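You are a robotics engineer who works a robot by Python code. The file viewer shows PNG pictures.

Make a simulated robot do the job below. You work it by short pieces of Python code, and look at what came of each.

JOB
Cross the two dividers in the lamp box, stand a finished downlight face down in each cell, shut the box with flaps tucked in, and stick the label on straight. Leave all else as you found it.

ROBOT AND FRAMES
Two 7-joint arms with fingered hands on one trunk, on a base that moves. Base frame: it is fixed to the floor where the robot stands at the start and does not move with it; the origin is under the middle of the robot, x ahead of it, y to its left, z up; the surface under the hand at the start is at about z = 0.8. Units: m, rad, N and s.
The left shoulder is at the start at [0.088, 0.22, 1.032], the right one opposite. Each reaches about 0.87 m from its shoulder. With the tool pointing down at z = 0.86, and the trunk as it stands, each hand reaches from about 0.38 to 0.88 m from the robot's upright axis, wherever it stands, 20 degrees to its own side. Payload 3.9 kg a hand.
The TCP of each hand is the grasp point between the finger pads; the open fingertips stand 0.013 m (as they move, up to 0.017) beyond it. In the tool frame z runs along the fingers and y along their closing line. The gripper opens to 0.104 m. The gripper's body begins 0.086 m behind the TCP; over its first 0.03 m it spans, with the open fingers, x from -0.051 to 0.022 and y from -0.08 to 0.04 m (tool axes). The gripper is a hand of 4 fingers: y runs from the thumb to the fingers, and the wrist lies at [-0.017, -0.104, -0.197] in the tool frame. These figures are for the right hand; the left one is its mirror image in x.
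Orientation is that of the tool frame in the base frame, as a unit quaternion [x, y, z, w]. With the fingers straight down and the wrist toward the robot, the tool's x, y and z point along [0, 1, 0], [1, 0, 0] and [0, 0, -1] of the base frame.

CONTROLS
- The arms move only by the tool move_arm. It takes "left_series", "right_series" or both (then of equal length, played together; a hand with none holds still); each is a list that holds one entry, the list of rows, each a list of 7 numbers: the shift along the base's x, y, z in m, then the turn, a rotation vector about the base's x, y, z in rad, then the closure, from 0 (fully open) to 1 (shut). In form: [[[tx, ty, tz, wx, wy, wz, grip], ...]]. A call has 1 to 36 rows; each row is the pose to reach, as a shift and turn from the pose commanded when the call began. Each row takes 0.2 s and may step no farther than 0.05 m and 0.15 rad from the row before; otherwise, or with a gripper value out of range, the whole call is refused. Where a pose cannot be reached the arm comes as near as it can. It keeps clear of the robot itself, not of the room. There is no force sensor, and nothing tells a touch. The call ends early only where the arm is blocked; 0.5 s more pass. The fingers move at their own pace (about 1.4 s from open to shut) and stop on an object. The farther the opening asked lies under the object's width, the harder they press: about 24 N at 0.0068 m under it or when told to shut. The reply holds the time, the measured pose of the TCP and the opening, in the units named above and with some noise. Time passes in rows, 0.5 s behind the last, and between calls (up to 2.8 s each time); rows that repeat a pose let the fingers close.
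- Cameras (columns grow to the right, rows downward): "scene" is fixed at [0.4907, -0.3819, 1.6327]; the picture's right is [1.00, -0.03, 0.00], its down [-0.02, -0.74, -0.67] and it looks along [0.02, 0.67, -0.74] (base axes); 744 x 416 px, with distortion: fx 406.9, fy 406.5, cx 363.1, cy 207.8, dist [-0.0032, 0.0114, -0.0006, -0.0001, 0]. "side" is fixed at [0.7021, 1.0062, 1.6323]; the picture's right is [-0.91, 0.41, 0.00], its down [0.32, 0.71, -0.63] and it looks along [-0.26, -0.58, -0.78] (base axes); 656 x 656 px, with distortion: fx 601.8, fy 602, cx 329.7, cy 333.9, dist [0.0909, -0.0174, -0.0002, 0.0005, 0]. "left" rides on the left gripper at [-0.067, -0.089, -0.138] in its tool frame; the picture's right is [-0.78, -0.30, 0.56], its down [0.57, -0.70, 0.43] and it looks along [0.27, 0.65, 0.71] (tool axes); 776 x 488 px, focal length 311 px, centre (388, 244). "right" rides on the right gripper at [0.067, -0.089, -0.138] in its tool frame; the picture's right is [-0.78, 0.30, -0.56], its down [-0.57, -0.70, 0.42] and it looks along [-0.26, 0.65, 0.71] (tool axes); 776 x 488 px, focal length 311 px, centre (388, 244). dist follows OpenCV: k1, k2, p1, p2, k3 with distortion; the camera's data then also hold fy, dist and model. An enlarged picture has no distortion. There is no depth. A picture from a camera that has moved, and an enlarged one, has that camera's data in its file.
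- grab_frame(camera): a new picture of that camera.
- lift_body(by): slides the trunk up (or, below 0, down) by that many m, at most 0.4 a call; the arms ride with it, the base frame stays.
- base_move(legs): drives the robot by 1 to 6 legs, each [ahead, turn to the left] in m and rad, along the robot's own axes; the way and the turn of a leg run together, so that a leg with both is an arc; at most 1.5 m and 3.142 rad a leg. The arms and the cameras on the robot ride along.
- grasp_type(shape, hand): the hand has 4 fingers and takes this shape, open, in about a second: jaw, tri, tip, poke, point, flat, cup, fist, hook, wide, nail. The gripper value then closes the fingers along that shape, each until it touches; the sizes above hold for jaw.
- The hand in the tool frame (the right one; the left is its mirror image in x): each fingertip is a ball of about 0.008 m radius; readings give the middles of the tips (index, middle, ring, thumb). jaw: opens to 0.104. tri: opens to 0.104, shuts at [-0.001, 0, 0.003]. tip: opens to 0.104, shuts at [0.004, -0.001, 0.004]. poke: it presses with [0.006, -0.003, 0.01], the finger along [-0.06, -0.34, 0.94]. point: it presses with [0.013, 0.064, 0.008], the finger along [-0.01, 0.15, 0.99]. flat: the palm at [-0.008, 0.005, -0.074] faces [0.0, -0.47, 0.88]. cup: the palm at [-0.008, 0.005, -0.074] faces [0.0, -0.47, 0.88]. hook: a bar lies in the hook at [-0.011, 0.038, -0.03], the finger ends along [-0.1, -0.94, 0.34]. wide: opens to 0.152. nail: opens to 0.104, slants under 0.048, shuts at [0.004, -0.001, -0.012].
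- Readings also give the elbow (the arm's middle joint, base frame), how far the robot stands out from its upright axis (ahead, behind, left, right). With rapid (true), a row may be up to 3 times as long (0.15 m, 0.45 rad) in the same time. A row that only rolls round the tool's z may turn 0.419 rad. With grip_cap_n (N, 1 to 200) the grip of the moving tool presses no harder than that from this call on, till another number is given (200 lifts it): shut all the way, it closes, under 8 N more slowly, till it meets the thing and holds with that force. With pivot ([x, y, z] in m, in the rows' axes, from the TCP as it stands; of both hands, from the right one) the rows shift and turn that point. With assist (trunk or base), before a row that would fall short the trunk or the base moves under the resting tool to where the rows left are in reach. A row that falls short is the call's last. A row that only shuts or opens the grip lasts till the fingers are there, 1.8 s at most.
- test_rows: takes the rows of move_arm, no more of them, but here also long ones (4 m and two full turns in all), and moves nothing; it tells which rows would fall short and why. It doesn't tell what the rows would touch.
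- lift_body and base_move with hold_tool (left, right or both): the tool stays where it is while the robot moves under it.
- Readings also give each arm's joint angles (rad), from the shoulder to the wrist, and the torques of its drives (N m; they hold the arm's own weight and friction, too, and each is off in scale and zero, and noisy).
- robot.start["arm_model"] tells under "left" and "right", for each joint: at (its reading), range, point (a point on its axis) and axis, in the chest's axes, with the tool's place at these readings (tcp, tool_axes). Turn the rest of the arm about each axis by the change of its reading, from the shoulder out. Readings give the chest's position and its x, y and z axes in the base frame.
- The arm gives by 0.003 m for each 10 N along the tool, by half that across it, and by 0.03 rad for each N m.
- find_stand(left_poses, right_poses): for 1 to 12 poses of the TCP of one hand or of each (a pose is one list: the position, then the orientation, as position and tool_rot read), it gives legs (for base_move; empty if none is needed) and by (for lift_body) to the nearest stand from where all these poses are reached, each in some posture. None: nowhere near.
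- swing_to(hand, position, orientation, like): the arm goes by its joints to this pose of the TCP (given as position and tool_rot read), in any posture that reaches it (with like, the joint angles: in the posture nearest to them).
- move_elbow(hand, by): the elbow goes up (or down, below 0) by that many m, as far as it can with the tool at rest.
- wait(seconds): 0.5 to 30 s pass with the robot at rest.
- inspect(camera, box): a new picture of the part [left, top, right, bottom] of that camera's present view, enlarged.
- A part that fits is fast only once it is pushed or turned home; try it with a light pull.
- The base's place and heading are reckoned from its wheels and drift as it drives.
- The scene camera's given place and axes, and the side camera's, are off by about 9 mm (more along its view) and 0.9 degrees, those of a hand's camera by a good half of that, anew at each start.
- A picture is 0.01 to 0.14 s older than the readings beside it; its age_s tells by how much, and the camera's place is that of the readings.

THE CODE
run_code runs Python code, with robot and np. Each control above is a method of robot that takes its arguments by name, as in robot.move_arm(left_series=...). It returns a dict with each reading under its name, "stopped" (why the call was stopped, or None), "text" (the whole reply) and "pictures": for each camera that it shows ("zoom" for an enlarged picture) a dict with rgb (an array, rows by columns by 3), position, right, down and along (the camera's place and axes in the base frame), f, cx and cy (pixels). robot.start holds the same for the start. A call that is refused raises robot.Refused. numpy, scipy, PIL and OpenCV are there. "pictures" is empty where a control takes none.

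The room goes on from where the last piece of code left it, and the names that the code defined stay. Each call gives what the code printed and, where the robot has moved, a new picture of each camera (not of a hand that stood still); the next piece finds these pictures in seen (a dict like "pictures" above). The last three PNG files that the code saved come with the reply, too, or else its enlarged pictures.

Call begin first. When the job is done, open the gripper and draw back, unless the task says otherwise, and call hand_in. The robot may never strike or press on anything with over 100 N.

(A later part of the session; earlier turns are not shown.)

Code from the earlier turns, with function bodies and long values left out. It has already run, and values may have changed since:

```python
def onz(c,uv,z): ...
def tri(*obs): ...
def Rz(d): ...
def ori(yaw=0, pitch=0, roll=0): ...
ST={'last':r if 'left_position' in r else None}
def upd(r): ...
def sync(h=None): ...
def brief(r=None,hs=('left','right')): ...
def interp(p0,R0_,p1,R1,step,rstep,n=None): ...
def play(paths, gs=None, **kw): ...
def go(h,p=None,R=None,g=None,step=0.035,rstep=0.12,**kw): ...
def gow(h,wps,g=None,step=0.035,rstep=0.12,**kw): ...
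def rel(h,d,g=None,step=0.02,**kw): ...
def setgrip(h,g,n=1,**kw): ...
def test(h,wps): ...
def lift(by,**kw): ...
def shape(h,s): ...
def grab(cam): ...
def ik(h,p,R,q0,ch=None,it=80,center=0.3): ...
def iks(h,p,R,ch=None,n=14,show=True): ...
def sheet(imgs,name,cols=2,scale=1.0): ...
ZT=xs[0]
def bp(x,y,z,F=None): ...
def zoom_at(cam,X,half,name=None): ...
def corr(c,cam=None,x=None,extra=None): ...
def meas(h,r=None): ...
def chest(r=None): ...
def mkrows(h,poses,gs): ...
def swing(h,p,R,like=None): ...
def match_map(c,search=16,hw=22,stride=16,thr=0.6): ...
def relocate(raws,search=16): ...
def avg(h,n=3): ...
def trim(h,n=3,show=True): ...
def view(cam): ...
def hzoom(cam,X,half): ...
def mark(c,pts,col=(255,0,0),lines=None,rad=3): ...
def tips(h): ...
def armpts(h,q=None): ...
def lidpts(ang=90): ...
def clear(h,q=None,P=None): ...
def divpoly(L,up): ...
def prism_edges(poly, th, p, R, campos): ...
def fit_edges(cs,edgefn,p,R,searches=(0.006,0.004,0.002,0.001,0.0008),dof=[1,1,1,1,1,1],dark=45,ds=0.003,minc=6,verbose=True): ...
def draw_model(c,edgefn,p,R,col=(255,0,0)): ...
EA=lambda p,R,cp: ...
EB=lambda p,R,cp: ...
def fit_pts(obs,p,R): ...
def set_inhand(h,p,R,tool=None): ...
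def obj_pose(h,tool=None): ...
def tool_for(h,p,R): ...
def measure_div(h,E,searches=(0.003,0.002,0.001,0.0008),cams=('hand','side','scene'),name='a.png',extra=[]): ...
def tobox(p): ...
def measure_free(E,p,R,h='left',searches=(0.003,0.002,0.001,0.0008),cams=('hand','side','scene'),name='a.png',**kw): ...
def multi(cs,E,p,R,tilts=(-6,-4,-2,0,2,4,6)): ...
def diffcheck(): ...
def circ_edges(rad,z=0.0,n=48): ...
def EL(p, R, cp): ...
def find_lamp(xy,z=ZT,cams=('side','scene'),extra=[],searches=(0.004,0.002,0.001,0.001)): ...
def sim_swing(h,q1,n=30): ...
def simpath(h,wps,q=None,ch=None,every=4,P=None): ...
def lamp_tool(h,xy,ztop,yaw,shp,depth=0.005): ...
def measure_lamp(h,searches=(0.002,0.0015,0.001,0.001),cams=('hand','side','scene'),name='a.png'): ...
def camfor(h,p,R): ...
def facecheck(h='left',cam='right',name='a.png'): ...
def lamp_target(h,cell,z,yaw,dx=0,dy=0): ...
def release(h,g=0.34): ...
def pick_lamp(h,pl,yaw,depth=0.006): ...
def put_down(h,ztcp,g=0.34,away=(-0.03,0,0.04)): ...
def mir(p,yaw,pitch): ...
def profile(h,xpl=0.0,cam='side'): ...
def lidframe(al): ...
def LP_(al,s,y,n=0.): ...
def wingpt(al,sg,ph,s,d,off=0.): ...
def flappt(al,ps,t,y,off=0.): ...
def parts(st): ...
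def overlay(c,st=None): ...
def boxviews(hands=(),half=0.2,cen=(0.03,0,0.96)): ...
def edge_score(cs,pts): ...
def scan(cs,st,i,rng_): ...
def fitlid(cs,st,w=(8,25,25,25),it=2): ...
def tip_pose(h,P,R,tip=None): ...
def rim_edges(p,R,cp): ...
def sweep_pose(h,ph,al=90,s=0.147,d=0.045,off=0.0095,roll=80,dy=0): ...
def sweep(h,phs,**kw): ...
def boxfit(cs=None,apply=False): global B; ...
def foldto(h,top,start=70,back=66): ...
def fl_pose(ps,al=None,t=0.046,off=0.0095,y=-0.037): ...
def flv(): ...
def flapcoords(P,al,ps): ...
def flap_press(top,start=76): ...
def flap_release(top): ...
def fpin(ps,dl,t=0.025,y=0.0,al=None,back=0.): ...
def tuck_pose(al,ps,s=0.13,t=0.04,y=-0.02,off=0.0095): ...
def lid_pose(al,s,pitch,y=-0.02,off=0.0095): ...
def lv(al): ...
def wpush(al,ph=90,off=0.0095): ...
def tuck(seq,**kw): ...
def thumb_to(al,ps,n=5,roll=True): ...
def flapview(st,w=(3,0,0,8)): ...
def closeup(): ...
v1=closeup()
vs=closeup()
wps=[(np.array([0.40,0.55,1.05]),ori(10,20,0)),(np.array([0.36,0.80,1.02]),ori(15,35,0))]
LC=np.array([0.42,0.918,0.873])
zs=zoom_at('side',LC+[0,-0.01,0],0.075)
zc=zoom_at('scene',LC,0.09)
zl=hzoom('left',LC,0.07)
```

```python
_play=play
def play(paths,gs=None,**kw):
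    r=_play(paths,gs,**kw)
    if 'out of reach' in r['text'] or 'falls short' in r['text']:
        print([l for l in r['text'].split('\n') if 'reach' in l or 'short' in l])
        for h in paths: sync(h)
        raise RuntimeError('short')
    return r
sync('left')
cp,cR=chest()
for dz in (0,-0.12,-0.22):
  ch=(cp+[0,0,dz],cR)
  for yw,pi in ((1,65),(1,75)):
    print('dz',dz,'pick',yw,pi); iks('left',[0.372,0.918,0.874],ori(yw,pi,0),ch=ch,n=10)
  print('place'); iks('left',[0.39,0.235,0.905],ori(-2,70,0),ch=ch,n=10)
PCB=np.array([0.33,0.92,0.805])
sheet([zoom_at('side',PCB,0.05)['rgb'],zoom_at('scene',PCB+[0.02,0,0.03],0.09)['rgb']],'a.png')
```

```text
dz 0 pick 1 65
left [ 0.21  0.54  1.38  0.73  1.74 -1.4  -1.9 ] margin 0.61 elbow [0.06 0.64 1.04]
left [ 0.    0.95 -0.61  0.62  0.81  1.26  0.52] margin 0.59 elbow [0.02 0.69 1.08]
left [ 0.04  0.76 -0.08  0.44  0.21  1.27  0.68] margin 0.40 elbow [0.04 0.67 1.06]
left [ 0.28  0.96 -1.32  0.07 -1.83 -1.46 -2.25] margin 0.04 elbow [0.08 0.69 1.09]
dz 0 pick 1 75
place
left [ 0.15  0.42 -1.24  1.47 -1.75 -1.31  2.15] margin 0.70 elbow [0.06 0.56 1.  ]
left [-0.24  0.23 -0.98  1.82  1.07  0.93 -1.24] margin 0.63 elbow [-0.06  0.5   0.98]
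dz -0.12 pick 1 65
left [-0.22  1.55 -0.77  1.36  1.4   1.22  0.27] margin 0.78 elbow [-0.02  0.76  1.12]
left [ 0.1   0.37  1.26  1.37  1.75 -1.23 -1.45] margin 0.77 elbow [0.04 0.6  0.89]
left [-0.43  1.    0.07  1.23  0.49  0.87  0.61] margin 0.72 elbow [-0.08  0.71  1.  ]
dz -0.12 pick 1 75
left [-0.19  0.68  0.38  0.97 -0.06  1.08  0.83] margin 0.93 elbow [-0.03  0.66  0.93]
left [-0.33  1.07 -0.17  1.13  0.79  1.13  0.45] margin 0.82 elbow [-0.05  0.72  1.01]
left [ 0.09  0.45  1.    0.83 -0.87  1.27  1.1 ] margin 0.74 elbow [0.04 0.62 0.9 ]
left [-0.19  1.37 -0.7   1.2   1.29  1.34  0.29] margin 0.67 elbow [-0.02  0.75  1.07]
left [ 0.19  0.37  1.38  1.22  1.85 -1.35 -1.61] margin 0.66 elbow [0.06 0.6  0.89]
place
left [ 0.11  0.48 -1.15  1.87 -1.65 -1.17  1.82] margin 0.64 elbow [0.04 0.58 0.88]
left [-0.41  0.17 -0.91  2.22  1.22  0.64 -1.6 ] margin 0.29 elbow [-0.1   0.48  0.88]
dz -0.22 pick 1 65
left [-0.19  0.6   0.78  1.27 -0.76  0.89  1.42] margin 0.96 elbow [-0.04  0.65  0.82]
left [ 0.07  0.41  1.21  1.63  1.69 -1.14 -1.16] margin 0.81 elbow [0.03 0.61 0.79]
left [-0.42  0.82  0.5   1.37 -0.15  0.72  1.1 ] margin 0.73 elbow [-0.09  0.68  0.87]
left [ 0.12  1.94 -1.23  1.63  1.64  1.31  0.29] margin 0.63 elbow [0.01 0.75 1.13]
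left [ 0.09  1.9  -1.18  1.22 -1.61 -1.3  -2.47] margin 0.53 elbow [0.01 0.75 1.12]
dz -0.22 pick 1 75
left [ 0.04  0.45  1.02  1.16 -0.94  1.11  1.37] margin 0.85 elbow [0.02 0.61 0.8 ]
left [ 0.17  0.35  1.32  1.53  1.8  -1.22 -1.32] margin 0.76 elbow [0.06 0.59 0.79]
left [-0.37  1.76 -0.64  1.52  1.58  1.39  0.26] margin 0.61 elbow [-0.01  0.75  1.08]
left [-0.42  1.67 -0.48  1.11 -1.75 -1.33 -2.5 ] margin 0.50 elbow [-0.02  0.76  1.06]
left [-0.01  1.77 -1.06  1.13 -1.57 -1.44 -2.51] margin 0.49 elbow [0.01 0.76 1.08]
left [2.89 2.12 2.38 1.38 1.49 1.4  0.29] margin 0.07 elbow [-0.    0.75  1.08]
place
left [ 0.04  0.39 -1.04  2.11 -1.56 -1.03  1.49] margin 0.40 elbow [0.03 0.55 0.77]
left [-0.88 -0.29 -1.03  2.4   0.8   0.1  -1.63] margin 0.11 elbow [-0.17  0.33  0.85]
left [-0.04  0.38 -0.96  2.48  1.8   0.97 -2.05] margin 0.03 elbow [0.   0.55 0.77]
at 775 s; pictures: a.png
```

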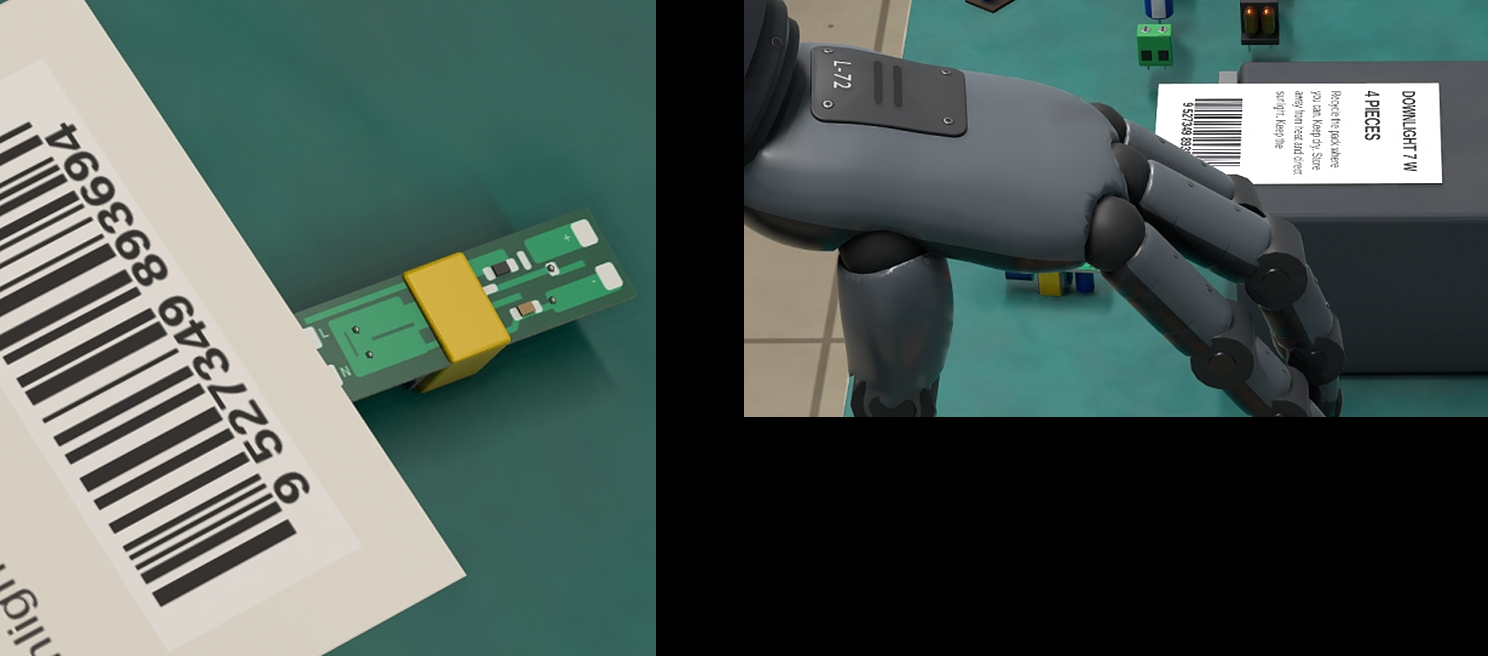

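```python
sc=corr(grab('scene'),'scene')
print([onz(sc,uv,ZT).round(3) for uv in ([283,110],[290,70],[262,250])])
ch=(cp+[0,0,-0.12],cR)
def simq(h,wps,q,ch,every=4,center=0.05):
    p,R=wps[0]; pa=[]
    for p2,R2 in wps[1:]:
        pa+=interp(np.array(p,float),R,np.array(p2,float),R2,0.03,0.1); p,R=p2,R2
    q=np.array(q,float); mgw=9; dqm=0; em=0
    for k,(p,R) in enumerate(pa):
        q2,e,mg,pts=ik(h,p,R,q,ch,it=25,center=center); dqm=max(dqm,np.abs(q2-q).max()) if k else 0; q=q2; mgw=min(mgw,mg); em=max(em,e)
        if every and (k%every==0 or k==len(pa)-1): print(p.round(3),'e %.3f mg %.2f'%(e,mg),q.round(2),'elb',pts[3].round(2),'wr',pts[5].round(2))
    print('margin %.2f maxstep %.2f err %.3f'%(mgw,dqm,em)); return q
wps=[([0.372,0.918,0.874],ori(1,68,0)),([0.38,0.90,0.99],ori(1,68,0)),([0.52,0.70,1.0],ori(1,68,0)),([0.54,0.45,1.0],ori(0,68,0)),([0.42,0.25,0.98],ori(-2,68,0)),([0.39,0.235,0.905],ori(-2,68,0))]
for q0 in ([-0.19,0.68,0.38,0.97,-0.06,1.08,0.83],[-0.33,1.07,-0.17,1.13,0.79,1.13,0.45],[0.1,0.37,1.26,1.37,1.75,-1.23,-1.45]):
    print(q0); simq('left',wps,q0,ch,every=5)
```

```text
[array([0.229, 0.877, 0.799]), array([0.223, 1.166, 0.799]), array([0.25 , 0.247, 0.799])]
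[-0.19, 0.68, 0.38, 0.97, -0.06, 1.08, 0.83]
[0.374 0.914 0.903] e 0.000 mg 0.84 [-0.31  0.72  0.42  1.19 -0.12  0.87  0.94] elb [-0.06  0.66  0.94] wr [0.15 0.93 0.88]
[0.411 0.856 0.992] e 0.000 mg 0.77 [-0.38  0.7   0.48  1.58 -0.22  0.56  1.08] elb [-0.08  0.66  0.95] wr [0.19 0.87 0.97]
[0.489 0.744 0.998] e 0.000 mg 0.74 [-0.24  0.56  0.31  1.78 -0.37  0.27  1.02] elb [-0.05  0.63  0.91] wr [0.27 0.76 0.97]
[0.527 0.617 1.   ] e 0.000 mg 0.57 [-0.15  0.35  0.1   1.94 -0.53  0.04  0.91] elb [-0.02  0.57  0.88] wr [0.31 0.63 0.98]
[0.538 0.478 1.   ] e 0.000 mg 0.42 [-0.12  0.02 -0.12  2.01 -0.79 -0.08  0.78] elb [-0.    0.47  0.86] wr [0.32 0.49 0.98]
[0.48 0.35 0.99] e 0.018 mg 0.00 [-0.49 -0.4  -0.47  2.08 -0.93  0.08  0.39] elb [-0.08  0.33  0.9 ] wr [0.26 0.37 0.96]
[0.41  0.245 0.955] e 0.003 mg 0.00 [-0.88 -0.4  -0.94  2.15 -0.06  0.21 -0.75] elb [-0.16  0.31  0.96] wr [0.19 0.27 0.93]
[0.39  0.235 0.905] e 0.000 mg 0.12 [-0.83 -0.28 -0.89  2.08  0.17  0.35 -0.87] elb [-0.16  0.34  0.94] wr [0.17 0.26 0.88]
margin 0.00 maxstep 0.29 err 0.053
[-0.33, 1.07, -0.17, 1.13, 0.79, 1.13, 0.45]
[0.374 0.914 0.903] e 0.000 mg 0.63 [-0.52  1.18 -0.02  1.36  0.83  0.93  0.43] elb [-0.08  0.73  1.05] wr [0.15 0.93 0.88]
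[0.411 0.856 0.992] e 0.000 mg 0.51 [-0.64  1.07  0.32  1.74  0.77  0.55  0.38] elb [-0.12  0.71  1.04] wr [0.19 0.87 0.97]
[0.489 0.744 0.998] e 0.000 mg 0.55 [-0.34  0.74  0.24  1.96  0.68  0.14  0.12] elb [-0.07  0.66  0.95] wr [0.27 0.76 0.97]
[0.527 0.617 1.   ] e 0.000 mg 0.40 [-0.15  0.29  0.12  2.12  0.4  -0.15 -0.06] elb [-0.02  0.55  0.87] wr [0.31 0.63 0.98]
[0.538 0.478 1.   ] e 0.000 mg 0.28 [-0.13 -0.12 -0.12  2.14 -0.02 -0.2  -0.11] elb [-0.    0.43  0.86] wr [0.32 0.49 0.98]
[0.48 0.35 0.99] e 0.005 mg 0.00 [-0.48 -0.4  -0.53  2.15 -0.45 -0.02 -0.1 ] elb [-0.08  0.33  0.9 ] wr [0.26 0.37 0.97]
[0.41  0.245 0.955] e 0.000 mg 0.00 [-0.87 -0.4  -0.94  2.15 -0.02  0.2  -0.78] elb [-0.16  0.31  0.96] wr [0.19 0.27 0.93]
[0.39  0.235 0.905] e 0.000 mg 0.13 [-0.82 -0.27 -0.89  2.09  0.2   0.35 -0.9 ] elb [-0.16  0.34  0.94] wr [0.17 0.26 0.88]
margin 0.00 maxstep 0.19 err 0.047
[0.1, 0.37, 1.26, 1.37, 1.75, -1.23, -1.45]
[0.374 0.914 0.903] e 0.000 mg 0.75 [ 0.11  0.35  1.26  1.44  1.77 -1.22 -1.41] elb [0.04 0.59 0.89] wr [0.15 0.93 0.88]
[0.411 0.856 0.992] e 0.000 mg 0.64 [ 0.09  0.24  1.11  1.84  1.6  -1.04 -1.1 ] elb [0.04 0.56 0.88] wr [0.19 0.87 0.97]
[0.489 0.744 0.998] e 0.000 mg 0.46 [ 0.07  0.07  0.79  2.05  1.34 -0.77 -1.  ] elb [0.04 0.51 0.86] wr [0.27 0.76 0.97]
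[0.527 0.617 1.   ] e 0.000 mg 0.31 [-0.04 -0.04  0.36  2.2   0.93 -0.49 -0.79] elb [0.02 0.47 0.86] wr [0.31 0.63 0.98]
[0.538 0.478 1.   ] e 0.000 mg 0.17 [-0.13 -0.23 -0.07  2.2   0.3  -0.29 -0.51] elb [-0.    0.4   0.86] wr [0.32 0.49 0.98]
[0.48 0.35 0.99] e 0.008 mg 0.00 [-0.49 -0.4  -0.55  2.19 -0.23 -0.06 -0.34] elb [-0.08  0.33  0.9 ] wr [0.26 0.37 0.96]
[0.41  0.245 0.955] e 0.000 mg 0.01 [-0.87 -0.39 -0.94  2.16  0.03  0.2  -0.82] elb [-0.16  0.31  0.95] wr [0.19 0.27 0.93]
[0.39  0.235 0.905] e 0.000 mg 0.14 [-0.81 -0.26 -0.89  2.09  0.24  0.34 -0.93] elb [-0.16  0.34  0.94] wr [0.17 0.26 0.88]
margin 0.00 maxstep 0.16 err 0.042
at 775 s; pictures: none, as the robot has not moved
```

```python
go('left',[0.48,0.55,1.15],ori(10,25,0))
go('right',[0.50,-0.08,1.15],ori(20,0,0))
lift(-0.12)
brief()
Rp=ori(1.1,68,0); pp=np.array([0.34,0.918,0.97])
S=iks('left',pp,Rp,n=12)
LIDP=np.array([[5,5,5.]])
for q,mg,pts in S[:4]: print(q.round(2)); sim_swing('left',q)
```

```text
left p [0.4798 0.5494 1.0323] err [0. 0. 0.] rerr [0. 0. 0.] w 0.1016 elb [0.101 0.538 0.881] q [ 0.23  0.25  0.01  2.37 -0.   -1.54  0.28]
right p [ 0.5021 -0.0783  1.0318] err [0. 0. 0.] rerr [0. 0. 0.] w 0.0592 elb [ 0.119 -0.242  1.074] q [ 0.32  1.24  0.04  2.08  1.28 -1.4   0.27]
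t 780.0 stopped None chest [-0.059, 0.242, 1.1473] base [-0.0612, 0.2434, 0.04]
left [ 0.04  0.37  1.29  1.63  1.77 -1.21 -1.21] margin 0.77 elbow [0.02 0.6  0.89]
left [-0.51  0.79  0.52  1.4  -0.04  0.79  1.01] margin 0.64 elbow [-0.11  0.67  0.97]
left [ 0.02  1.94 -1.22  1.64  1.66  1.46  0.28] margin 0.55 elbow [0.   0.75 1.23]
left [ 2.82  2.01  2.32  1.09 -1.66 -1.42 -2.47] margin 0.14 elbow [0.   0.74 1.21]
[ 0.04  0.37  1.29  1.63  1.77 -1.21 -1.21]
range [0.34   0.5498 0.9236 7.396 ] [0.4888 0.918  1.0317 7.458 ]
[-0.51  0.79  0.52  1.4  -0.04  0.79  1.01]
range [0.34   0.5498 0.9491 7.405 ] [0.5284 0.918  1.0317 7.458 ]
[ 0.02  1.94 -1.22  1.64  1.66  1.46  0.28]
range [0.34   0.3995 0.8114 7.434 ] [0.5462 0.918  1.0328 7.547 ]
[ 2.82  2.01  2.32  1.09 -1.66 -1.42 -2.47]
range [-0.1103  0.5498  0.9064  7.29  ] [0.4877 1.0058 1.403  7.484 ]
at 780 s; pictures: scene, right, left, side
```

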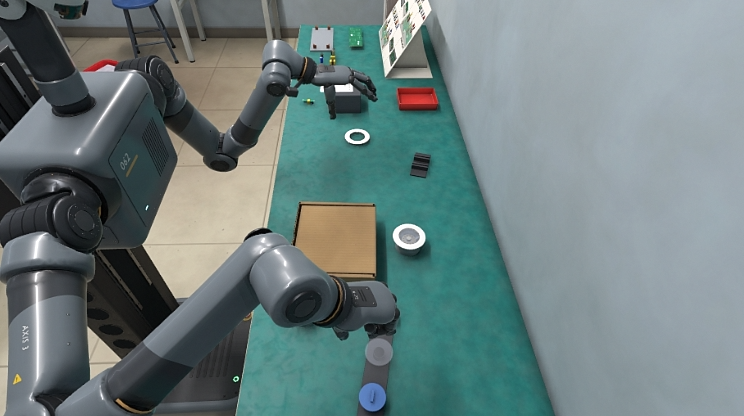

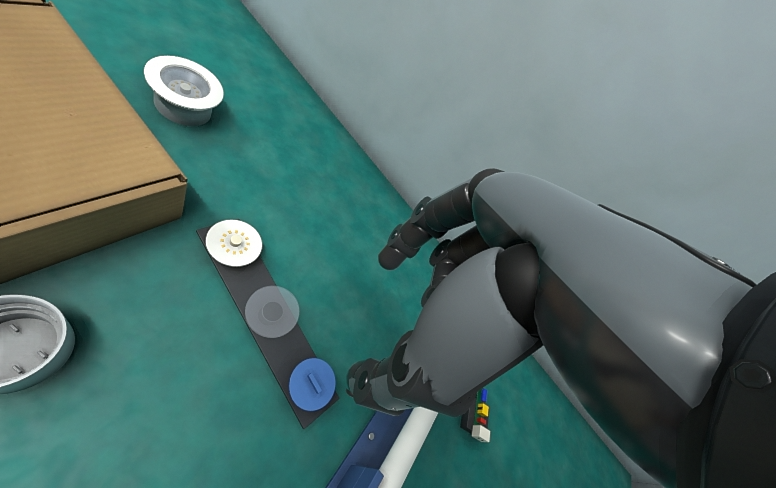

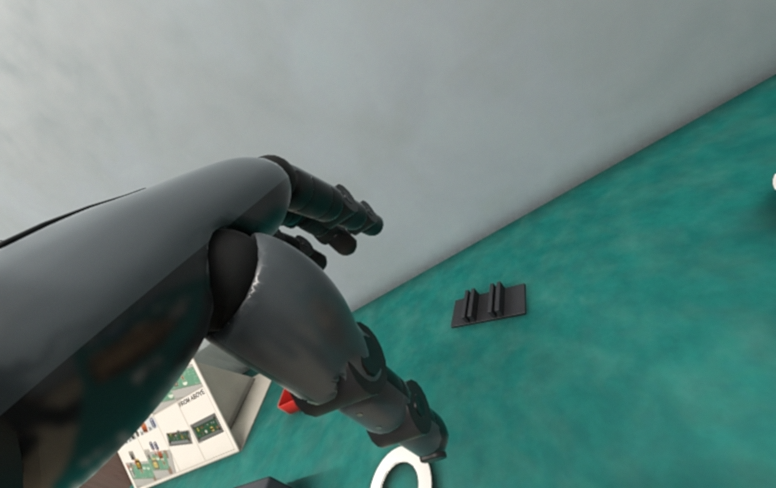

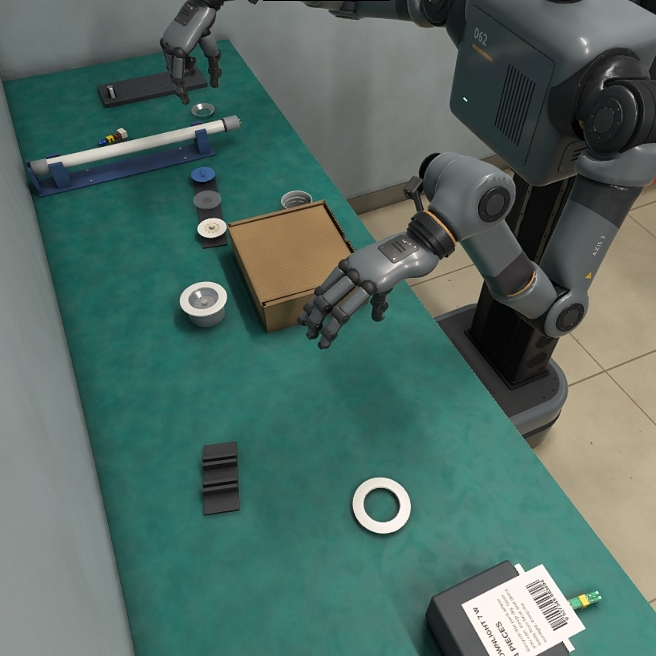

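```python
pp=np.array([0.33,0.918,0.96])
wps=[(np.array([0.47,0.72,1.03]),ori(5,35,0)),(np.array([0.40,0.87,1.01]),ori(1.1,52,0)),(pp,Rp)]
simpath('left',wps+[(np.array([0.33,0.918,0.875]),Rp),(np.array([0.372,0.918,0.875]),Rp)],every=3)
t=test('left',wps+[(np.array([0.33,0.918,0.875]),Rp),(np.array([0.372,0.918,0.875]),Rp)]); print(t)
```

```text
[0.478 0.584 1.032] e 0.000 mg 0.14 [ 0.19  0.29  0.12  2.37  0.11 -1.46  0.23] [7.707 7.655 7.511 7.466 7.443 7.53 ]
[0.472 0.686 1.03 ] e 0.000 mg 0.23 [ 0.08  0.4   0.43  2.29  0.5  -1.24  0.03] [7.709 7.638 7.462 7.424 7.396 7.486]
[0.442 0.78  1.022] e 0.000 mg 0.36 [-0.05  0.45  0.71  2.16  0.93 -1.02 -0.28] [7.71  7.643 7.44  7.415 7.379 7.471]
[0.4  0.87 1.01] e 0.000 mg 0.61 [-0.09  0.5   0.96  1.9   1.44 -0.97 -0.73] [7.711 7.643 7.427 7.42  7.376 7.469]
[0.33  0.918 0.96 ] e 0.000 mg 0.78 [-0.04  0.38  1.25  1.62  1.86 -1.16 -1.25] [7.71  7.682 7.495 7.49  7.446 7.537]
[0.33  0.918 0.875] e 0.000 mg 0.73 [ 0.02  0.35  1.3   1.39  1.87 -1.28 -1.48] [7.71  7.694 7.532 7.527 7.492 7.583]
[0.372 0.918 0.875] e 0.000 mg 0.77 [ 0.1   0.37  1.26  1.33  1.82 -1.24 -1.5 ] [7.708 7.669 7.504 7.499 7.465 7.557]
worst clear 7.376 margin 0.14086637109133848
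every row is in reach
left fingertips at the last pose, as now bent (base frame): [[0.396, 0.909, 0.927], [0.397, 0.932, 0.928], [0.393, 0.956, 0.93], [0.35, 0.921, 0.818]]
at 780 s; pictures: scene, side
```

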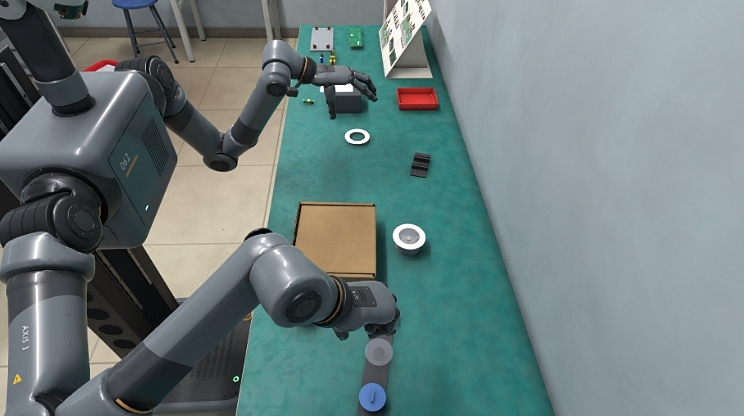

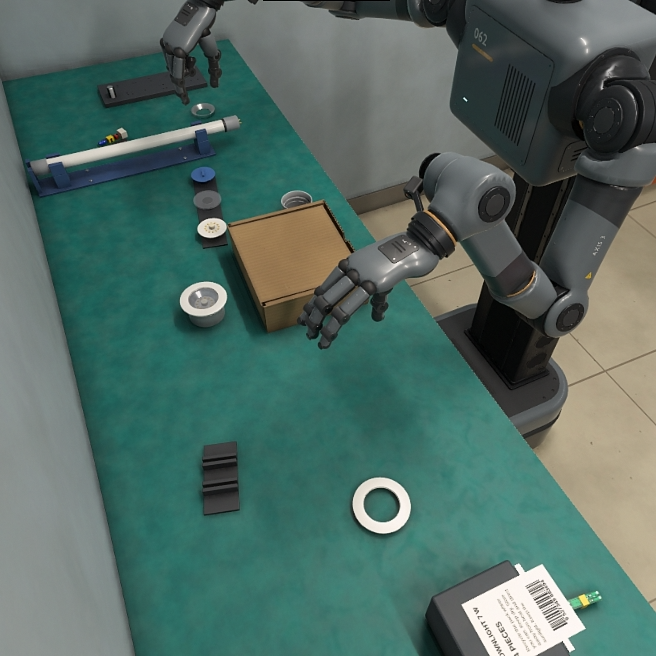

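```python
shape('left','tri'); setgrip('left',0.8,grip_cap_n=10)
gow('left',wps); trim('left'); brief()
LW,LL=0.076,0.114
def label_edges(p,R,cp):
    a,b=LL/2,LW/2; c=[np.array(v) for v in ([-a,-b,0],[a,-b,0],[a,b,0],[-a,b,0])]
    return [(c[i],c[(i+1)%4]) for i in range(4)]
def labimg(c,p,R):
    return mark(c,[],col=(255,0,0),lines=[[p+R.apply(e[0]) for e in label_edges(p,R,None)]])
LC=np.array([0.422,0.919,0.873])
cs=[zoom_at('side',LC+[0,-0.01,0],0.08),zoom_at('scene',LC,0.09),view('left')]
pL,RL_=fit_edges(cs[:2],label_edges,LC,Rz(1.1),searches=(0.003,0.002,0.001,0.0008),dark=0,minc=25)
sheet([labimg(c,pL,RL_) for c in cs],'a.png')
```

```text
trim left [ 0.9  0.6 -0.4]
left p [0.33   0.9198 0.9601] err [0.     0.0018 0.0001] rerr [ 0.001 -0.004  0.004] w 0.0199 elb [0.015 0.599 0.889] q [ 0.01  0.36  1.3   1.62  1.81 -1.21 -1.24]
right p [ 0.5019 -0.0788  1.0302] err [-0.0002 -0.0005 -0.0016] rerr [-0.     0.003  0.   ] w 0.0592 elb [ 0.114 -0.242  1.074] q [ 0.32  1.24  0.04  2.08  1.28 -1.4   0.28]
t 788.3 stopped None chest [-0.0587, 0.2427, 1.1468] base [-0.0612, 0.2434, 0.04]
fit n [60, 126] res mm 0.1 p [0.4229 0.9189 0.8726] rpy [ 0.08 -0.03  1.07]
at 788 s; pictures: scene, left, side, a.png
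```

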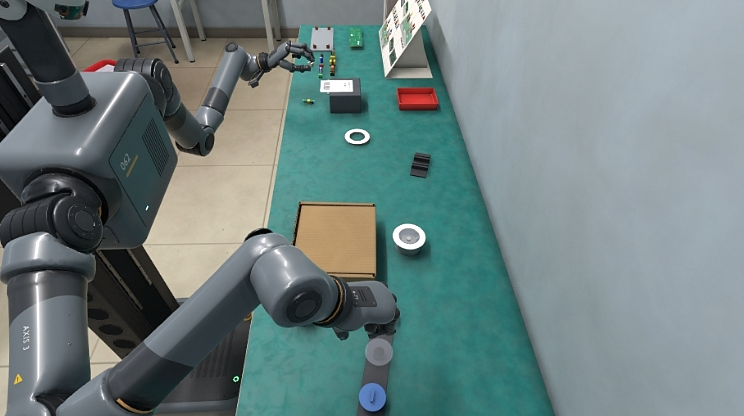

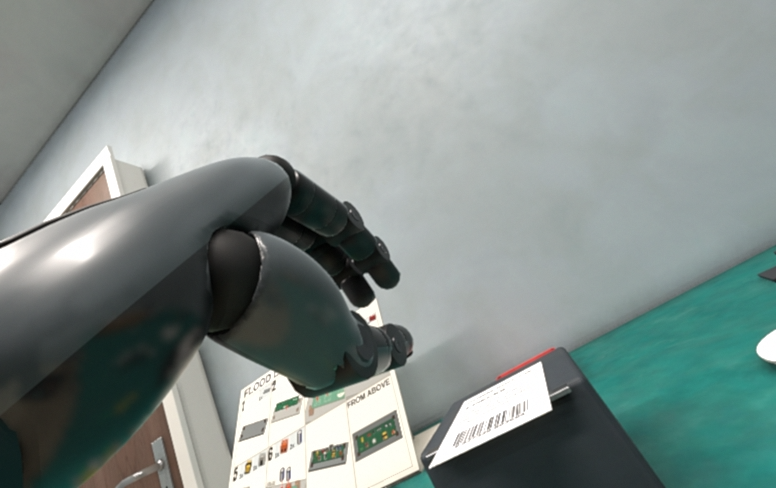

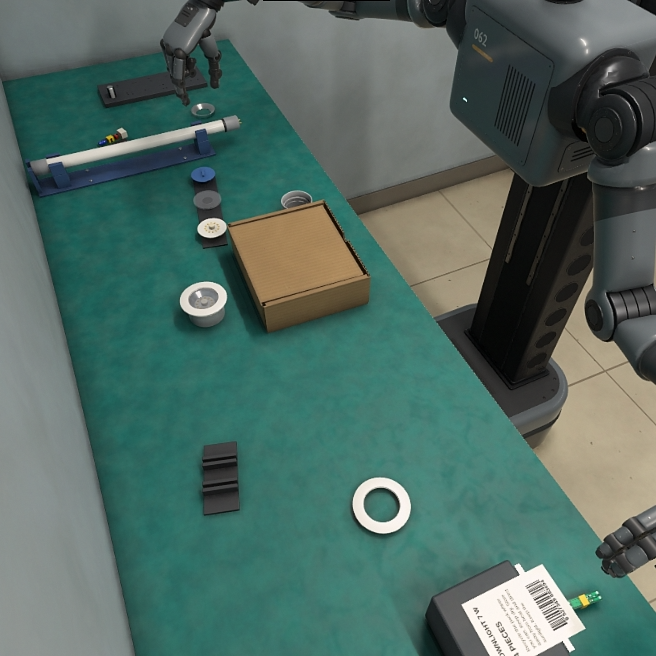

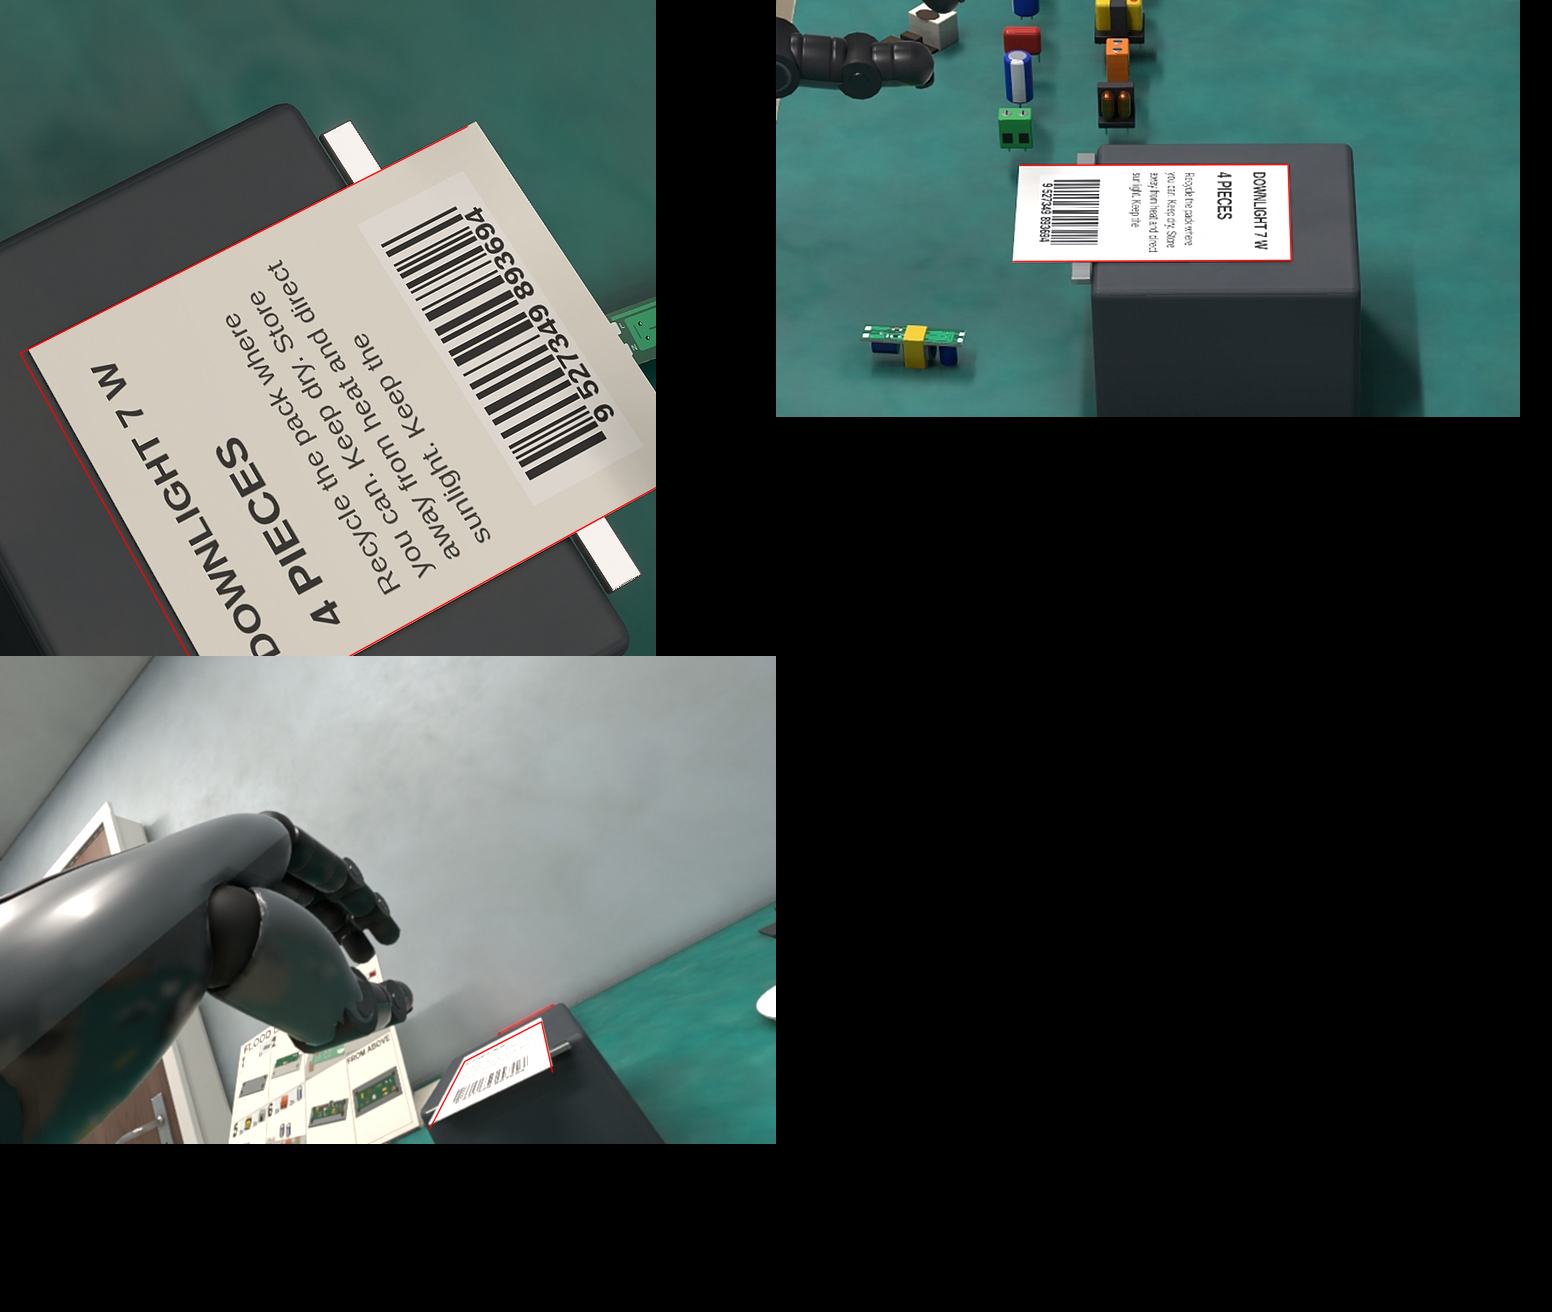

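```python
ex=Rz(1.07).apply([1,0,0]); near=pL-ex*LL/2; print(near)
def lab_tcp(depth,dz=0,R=Rp): return near+ex*depth+[0,0,dz]-R.apply([0,0,0.0035])
go('left',lab_tcp(-0.03,0.0005),Rp,step=0.02); trim('left'); brief()
cs=[zoom_at('side',near+[0,-0.01,0],0.06),zoom_at('scene',near+[0.01,0,0],0.08),view('left'),hzoom('left',near,0.045)]
sheet([labimg(c,pL,RL_) for c in cs],'a.png')
print(tips('left'))
```

```text
[0.3659 0.9178 0.8726]
trim left [-0.7 -1.5  0.9]
left p [0.3331 0.9184 0.8757] err [0.0004 0.0012 0.0012] rerr [ 0.     0.003 -0.   ] w 0.0199 elb [0.018 0.594 0.886] q [ 0.04  0.35  1.32  1.39  1.84 -1.29 -1.47]
right p [ 0.5014 -0.0792  1.0317] err [-0.0007 -0.0009 -0.0001] rerr [-0.     0.003  0.   ] w 0.0592 elb [ 0.114 -0.242  1.074] q [ 0.32  1.24  0.04  2.08  1.28 -1.4   0.28]
t 791.8 stopped None chest [-0.0588, 0.2422, 1.1462] base [-0.0612, 0.2434, 0.04]
[[0.3435 0.9102 0.8901]
 [0.344  0.9295 0.8914]
 [0.2801 0.9474 0.889 ]
 [0.3287 0.9177 0.8562]]
at 792 s; pictures: scene, left, side, a.png
```

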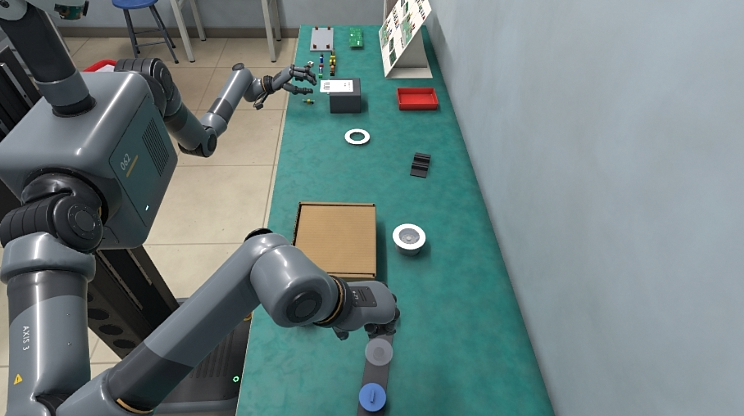

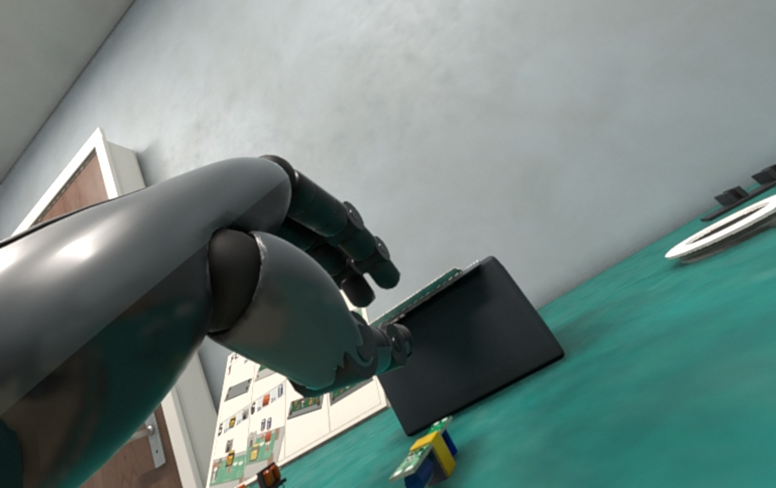

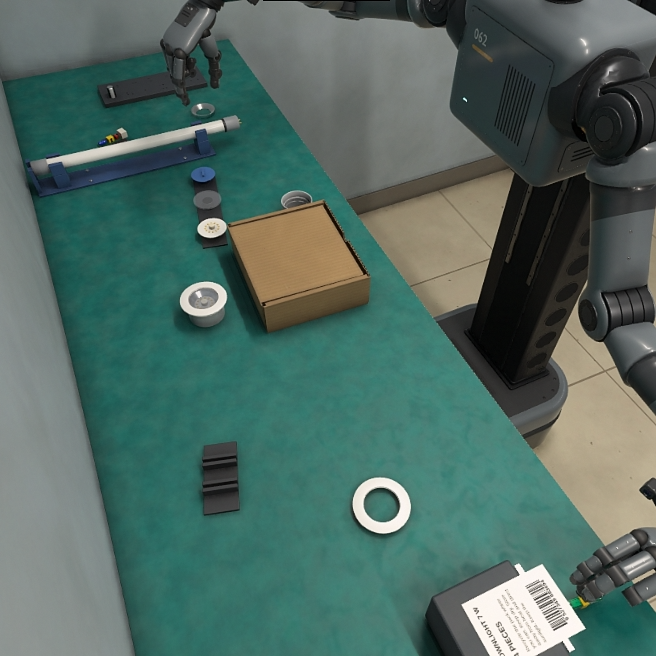

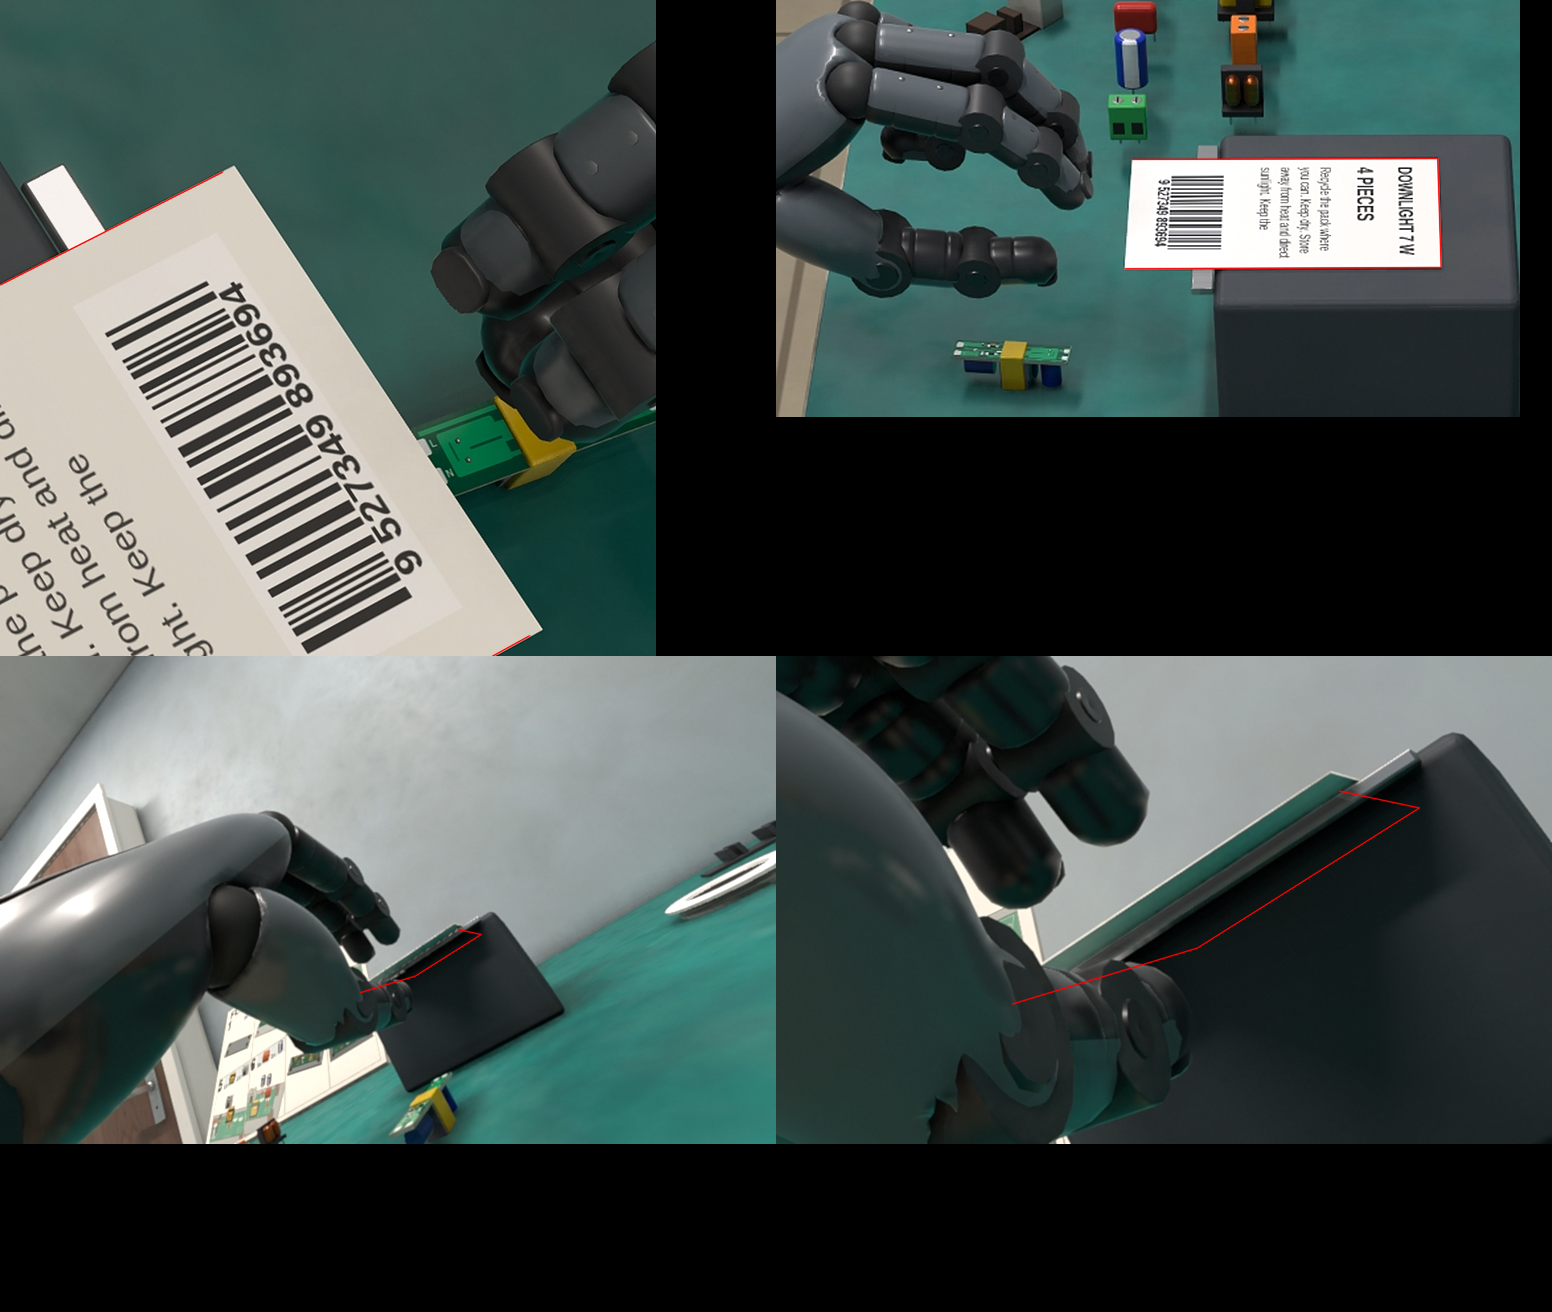

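```python
a=tri((cs[0],(234,167)),(cs[3],(1333-776,772-656))); print(a)
b=tri((cs[1],(1124-776,268)),(cs[3],(1333-776,772-656))); print(b)
c_=tri((cs[0],(234,167)),(cs[1],(1124-776,268))); print(c_)
print(pL+RL_.apply([-LL/2,-LW/2,0]))
```

```text
(array([0.3659, 0.8796, 0.8756]), [0.0009, 0.0009])
(array([0.3665, 0.8783, 0.8748]), [0.0011, 0.0011])
(array([0.3657, 0.88  , 0.873 ]), [0.0009, 0.0009])
[0.3666 0.8798 0.8726]
at 792 s; pictures: none, as the robot has not moved
```

```python
near=np.array([0.3652,0.9176,0.8755])
go('left',lab_tcp(-0.012),Rp,step=0.008)
go('left',lab_tcp(0.012),Rp,step=0.006); trim('left'); brief()
cs=[zoom_at('side',near+[0,-0.01,0],0.06),zoom_at('scene',near+[0.01,0,0],0.07),view('left'),hzoom('left',near,0.04)]
sheet([c['rgb'] for c in cs],'a.png')
print(tips('left'))
```

```text
trim left [ 2.1  0.4 -0.4]
left p [0.373  0.9178 0.8767] err [-0.0009  0.0001 -0.0001] rerr [-0.    -0.007  0.001] w 0.0199 elb [0.04  0.597 0.892] q [ 0.11  0.37  1.27  1.34  1.81 -1.25 -1.5 ]
right p [ 0.5014 -0.0792  1.0317] err [-0.0007 -0.0009 -0.0001] rerr [-0.     0.003  0.   ] w 0.0592 elb [ 0.114 -0.242  1.074] q [ 0.32  1.24  0.04  2.08  1.28 -1.4   0.28]
t 796.0 stopped None chest [-0.0588, 0.2421, 1.1462] base [-0.0612, 0.2434, 0.04]
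[[0.3833 0.9096 0.8912]
 [0.3838 0.929  0.8925]
 [0.3198 0.9468 0.8894]
 [0.3688 0.9171 0.8572]]
at 796 s; pictures: scene, left, side, a.png
```

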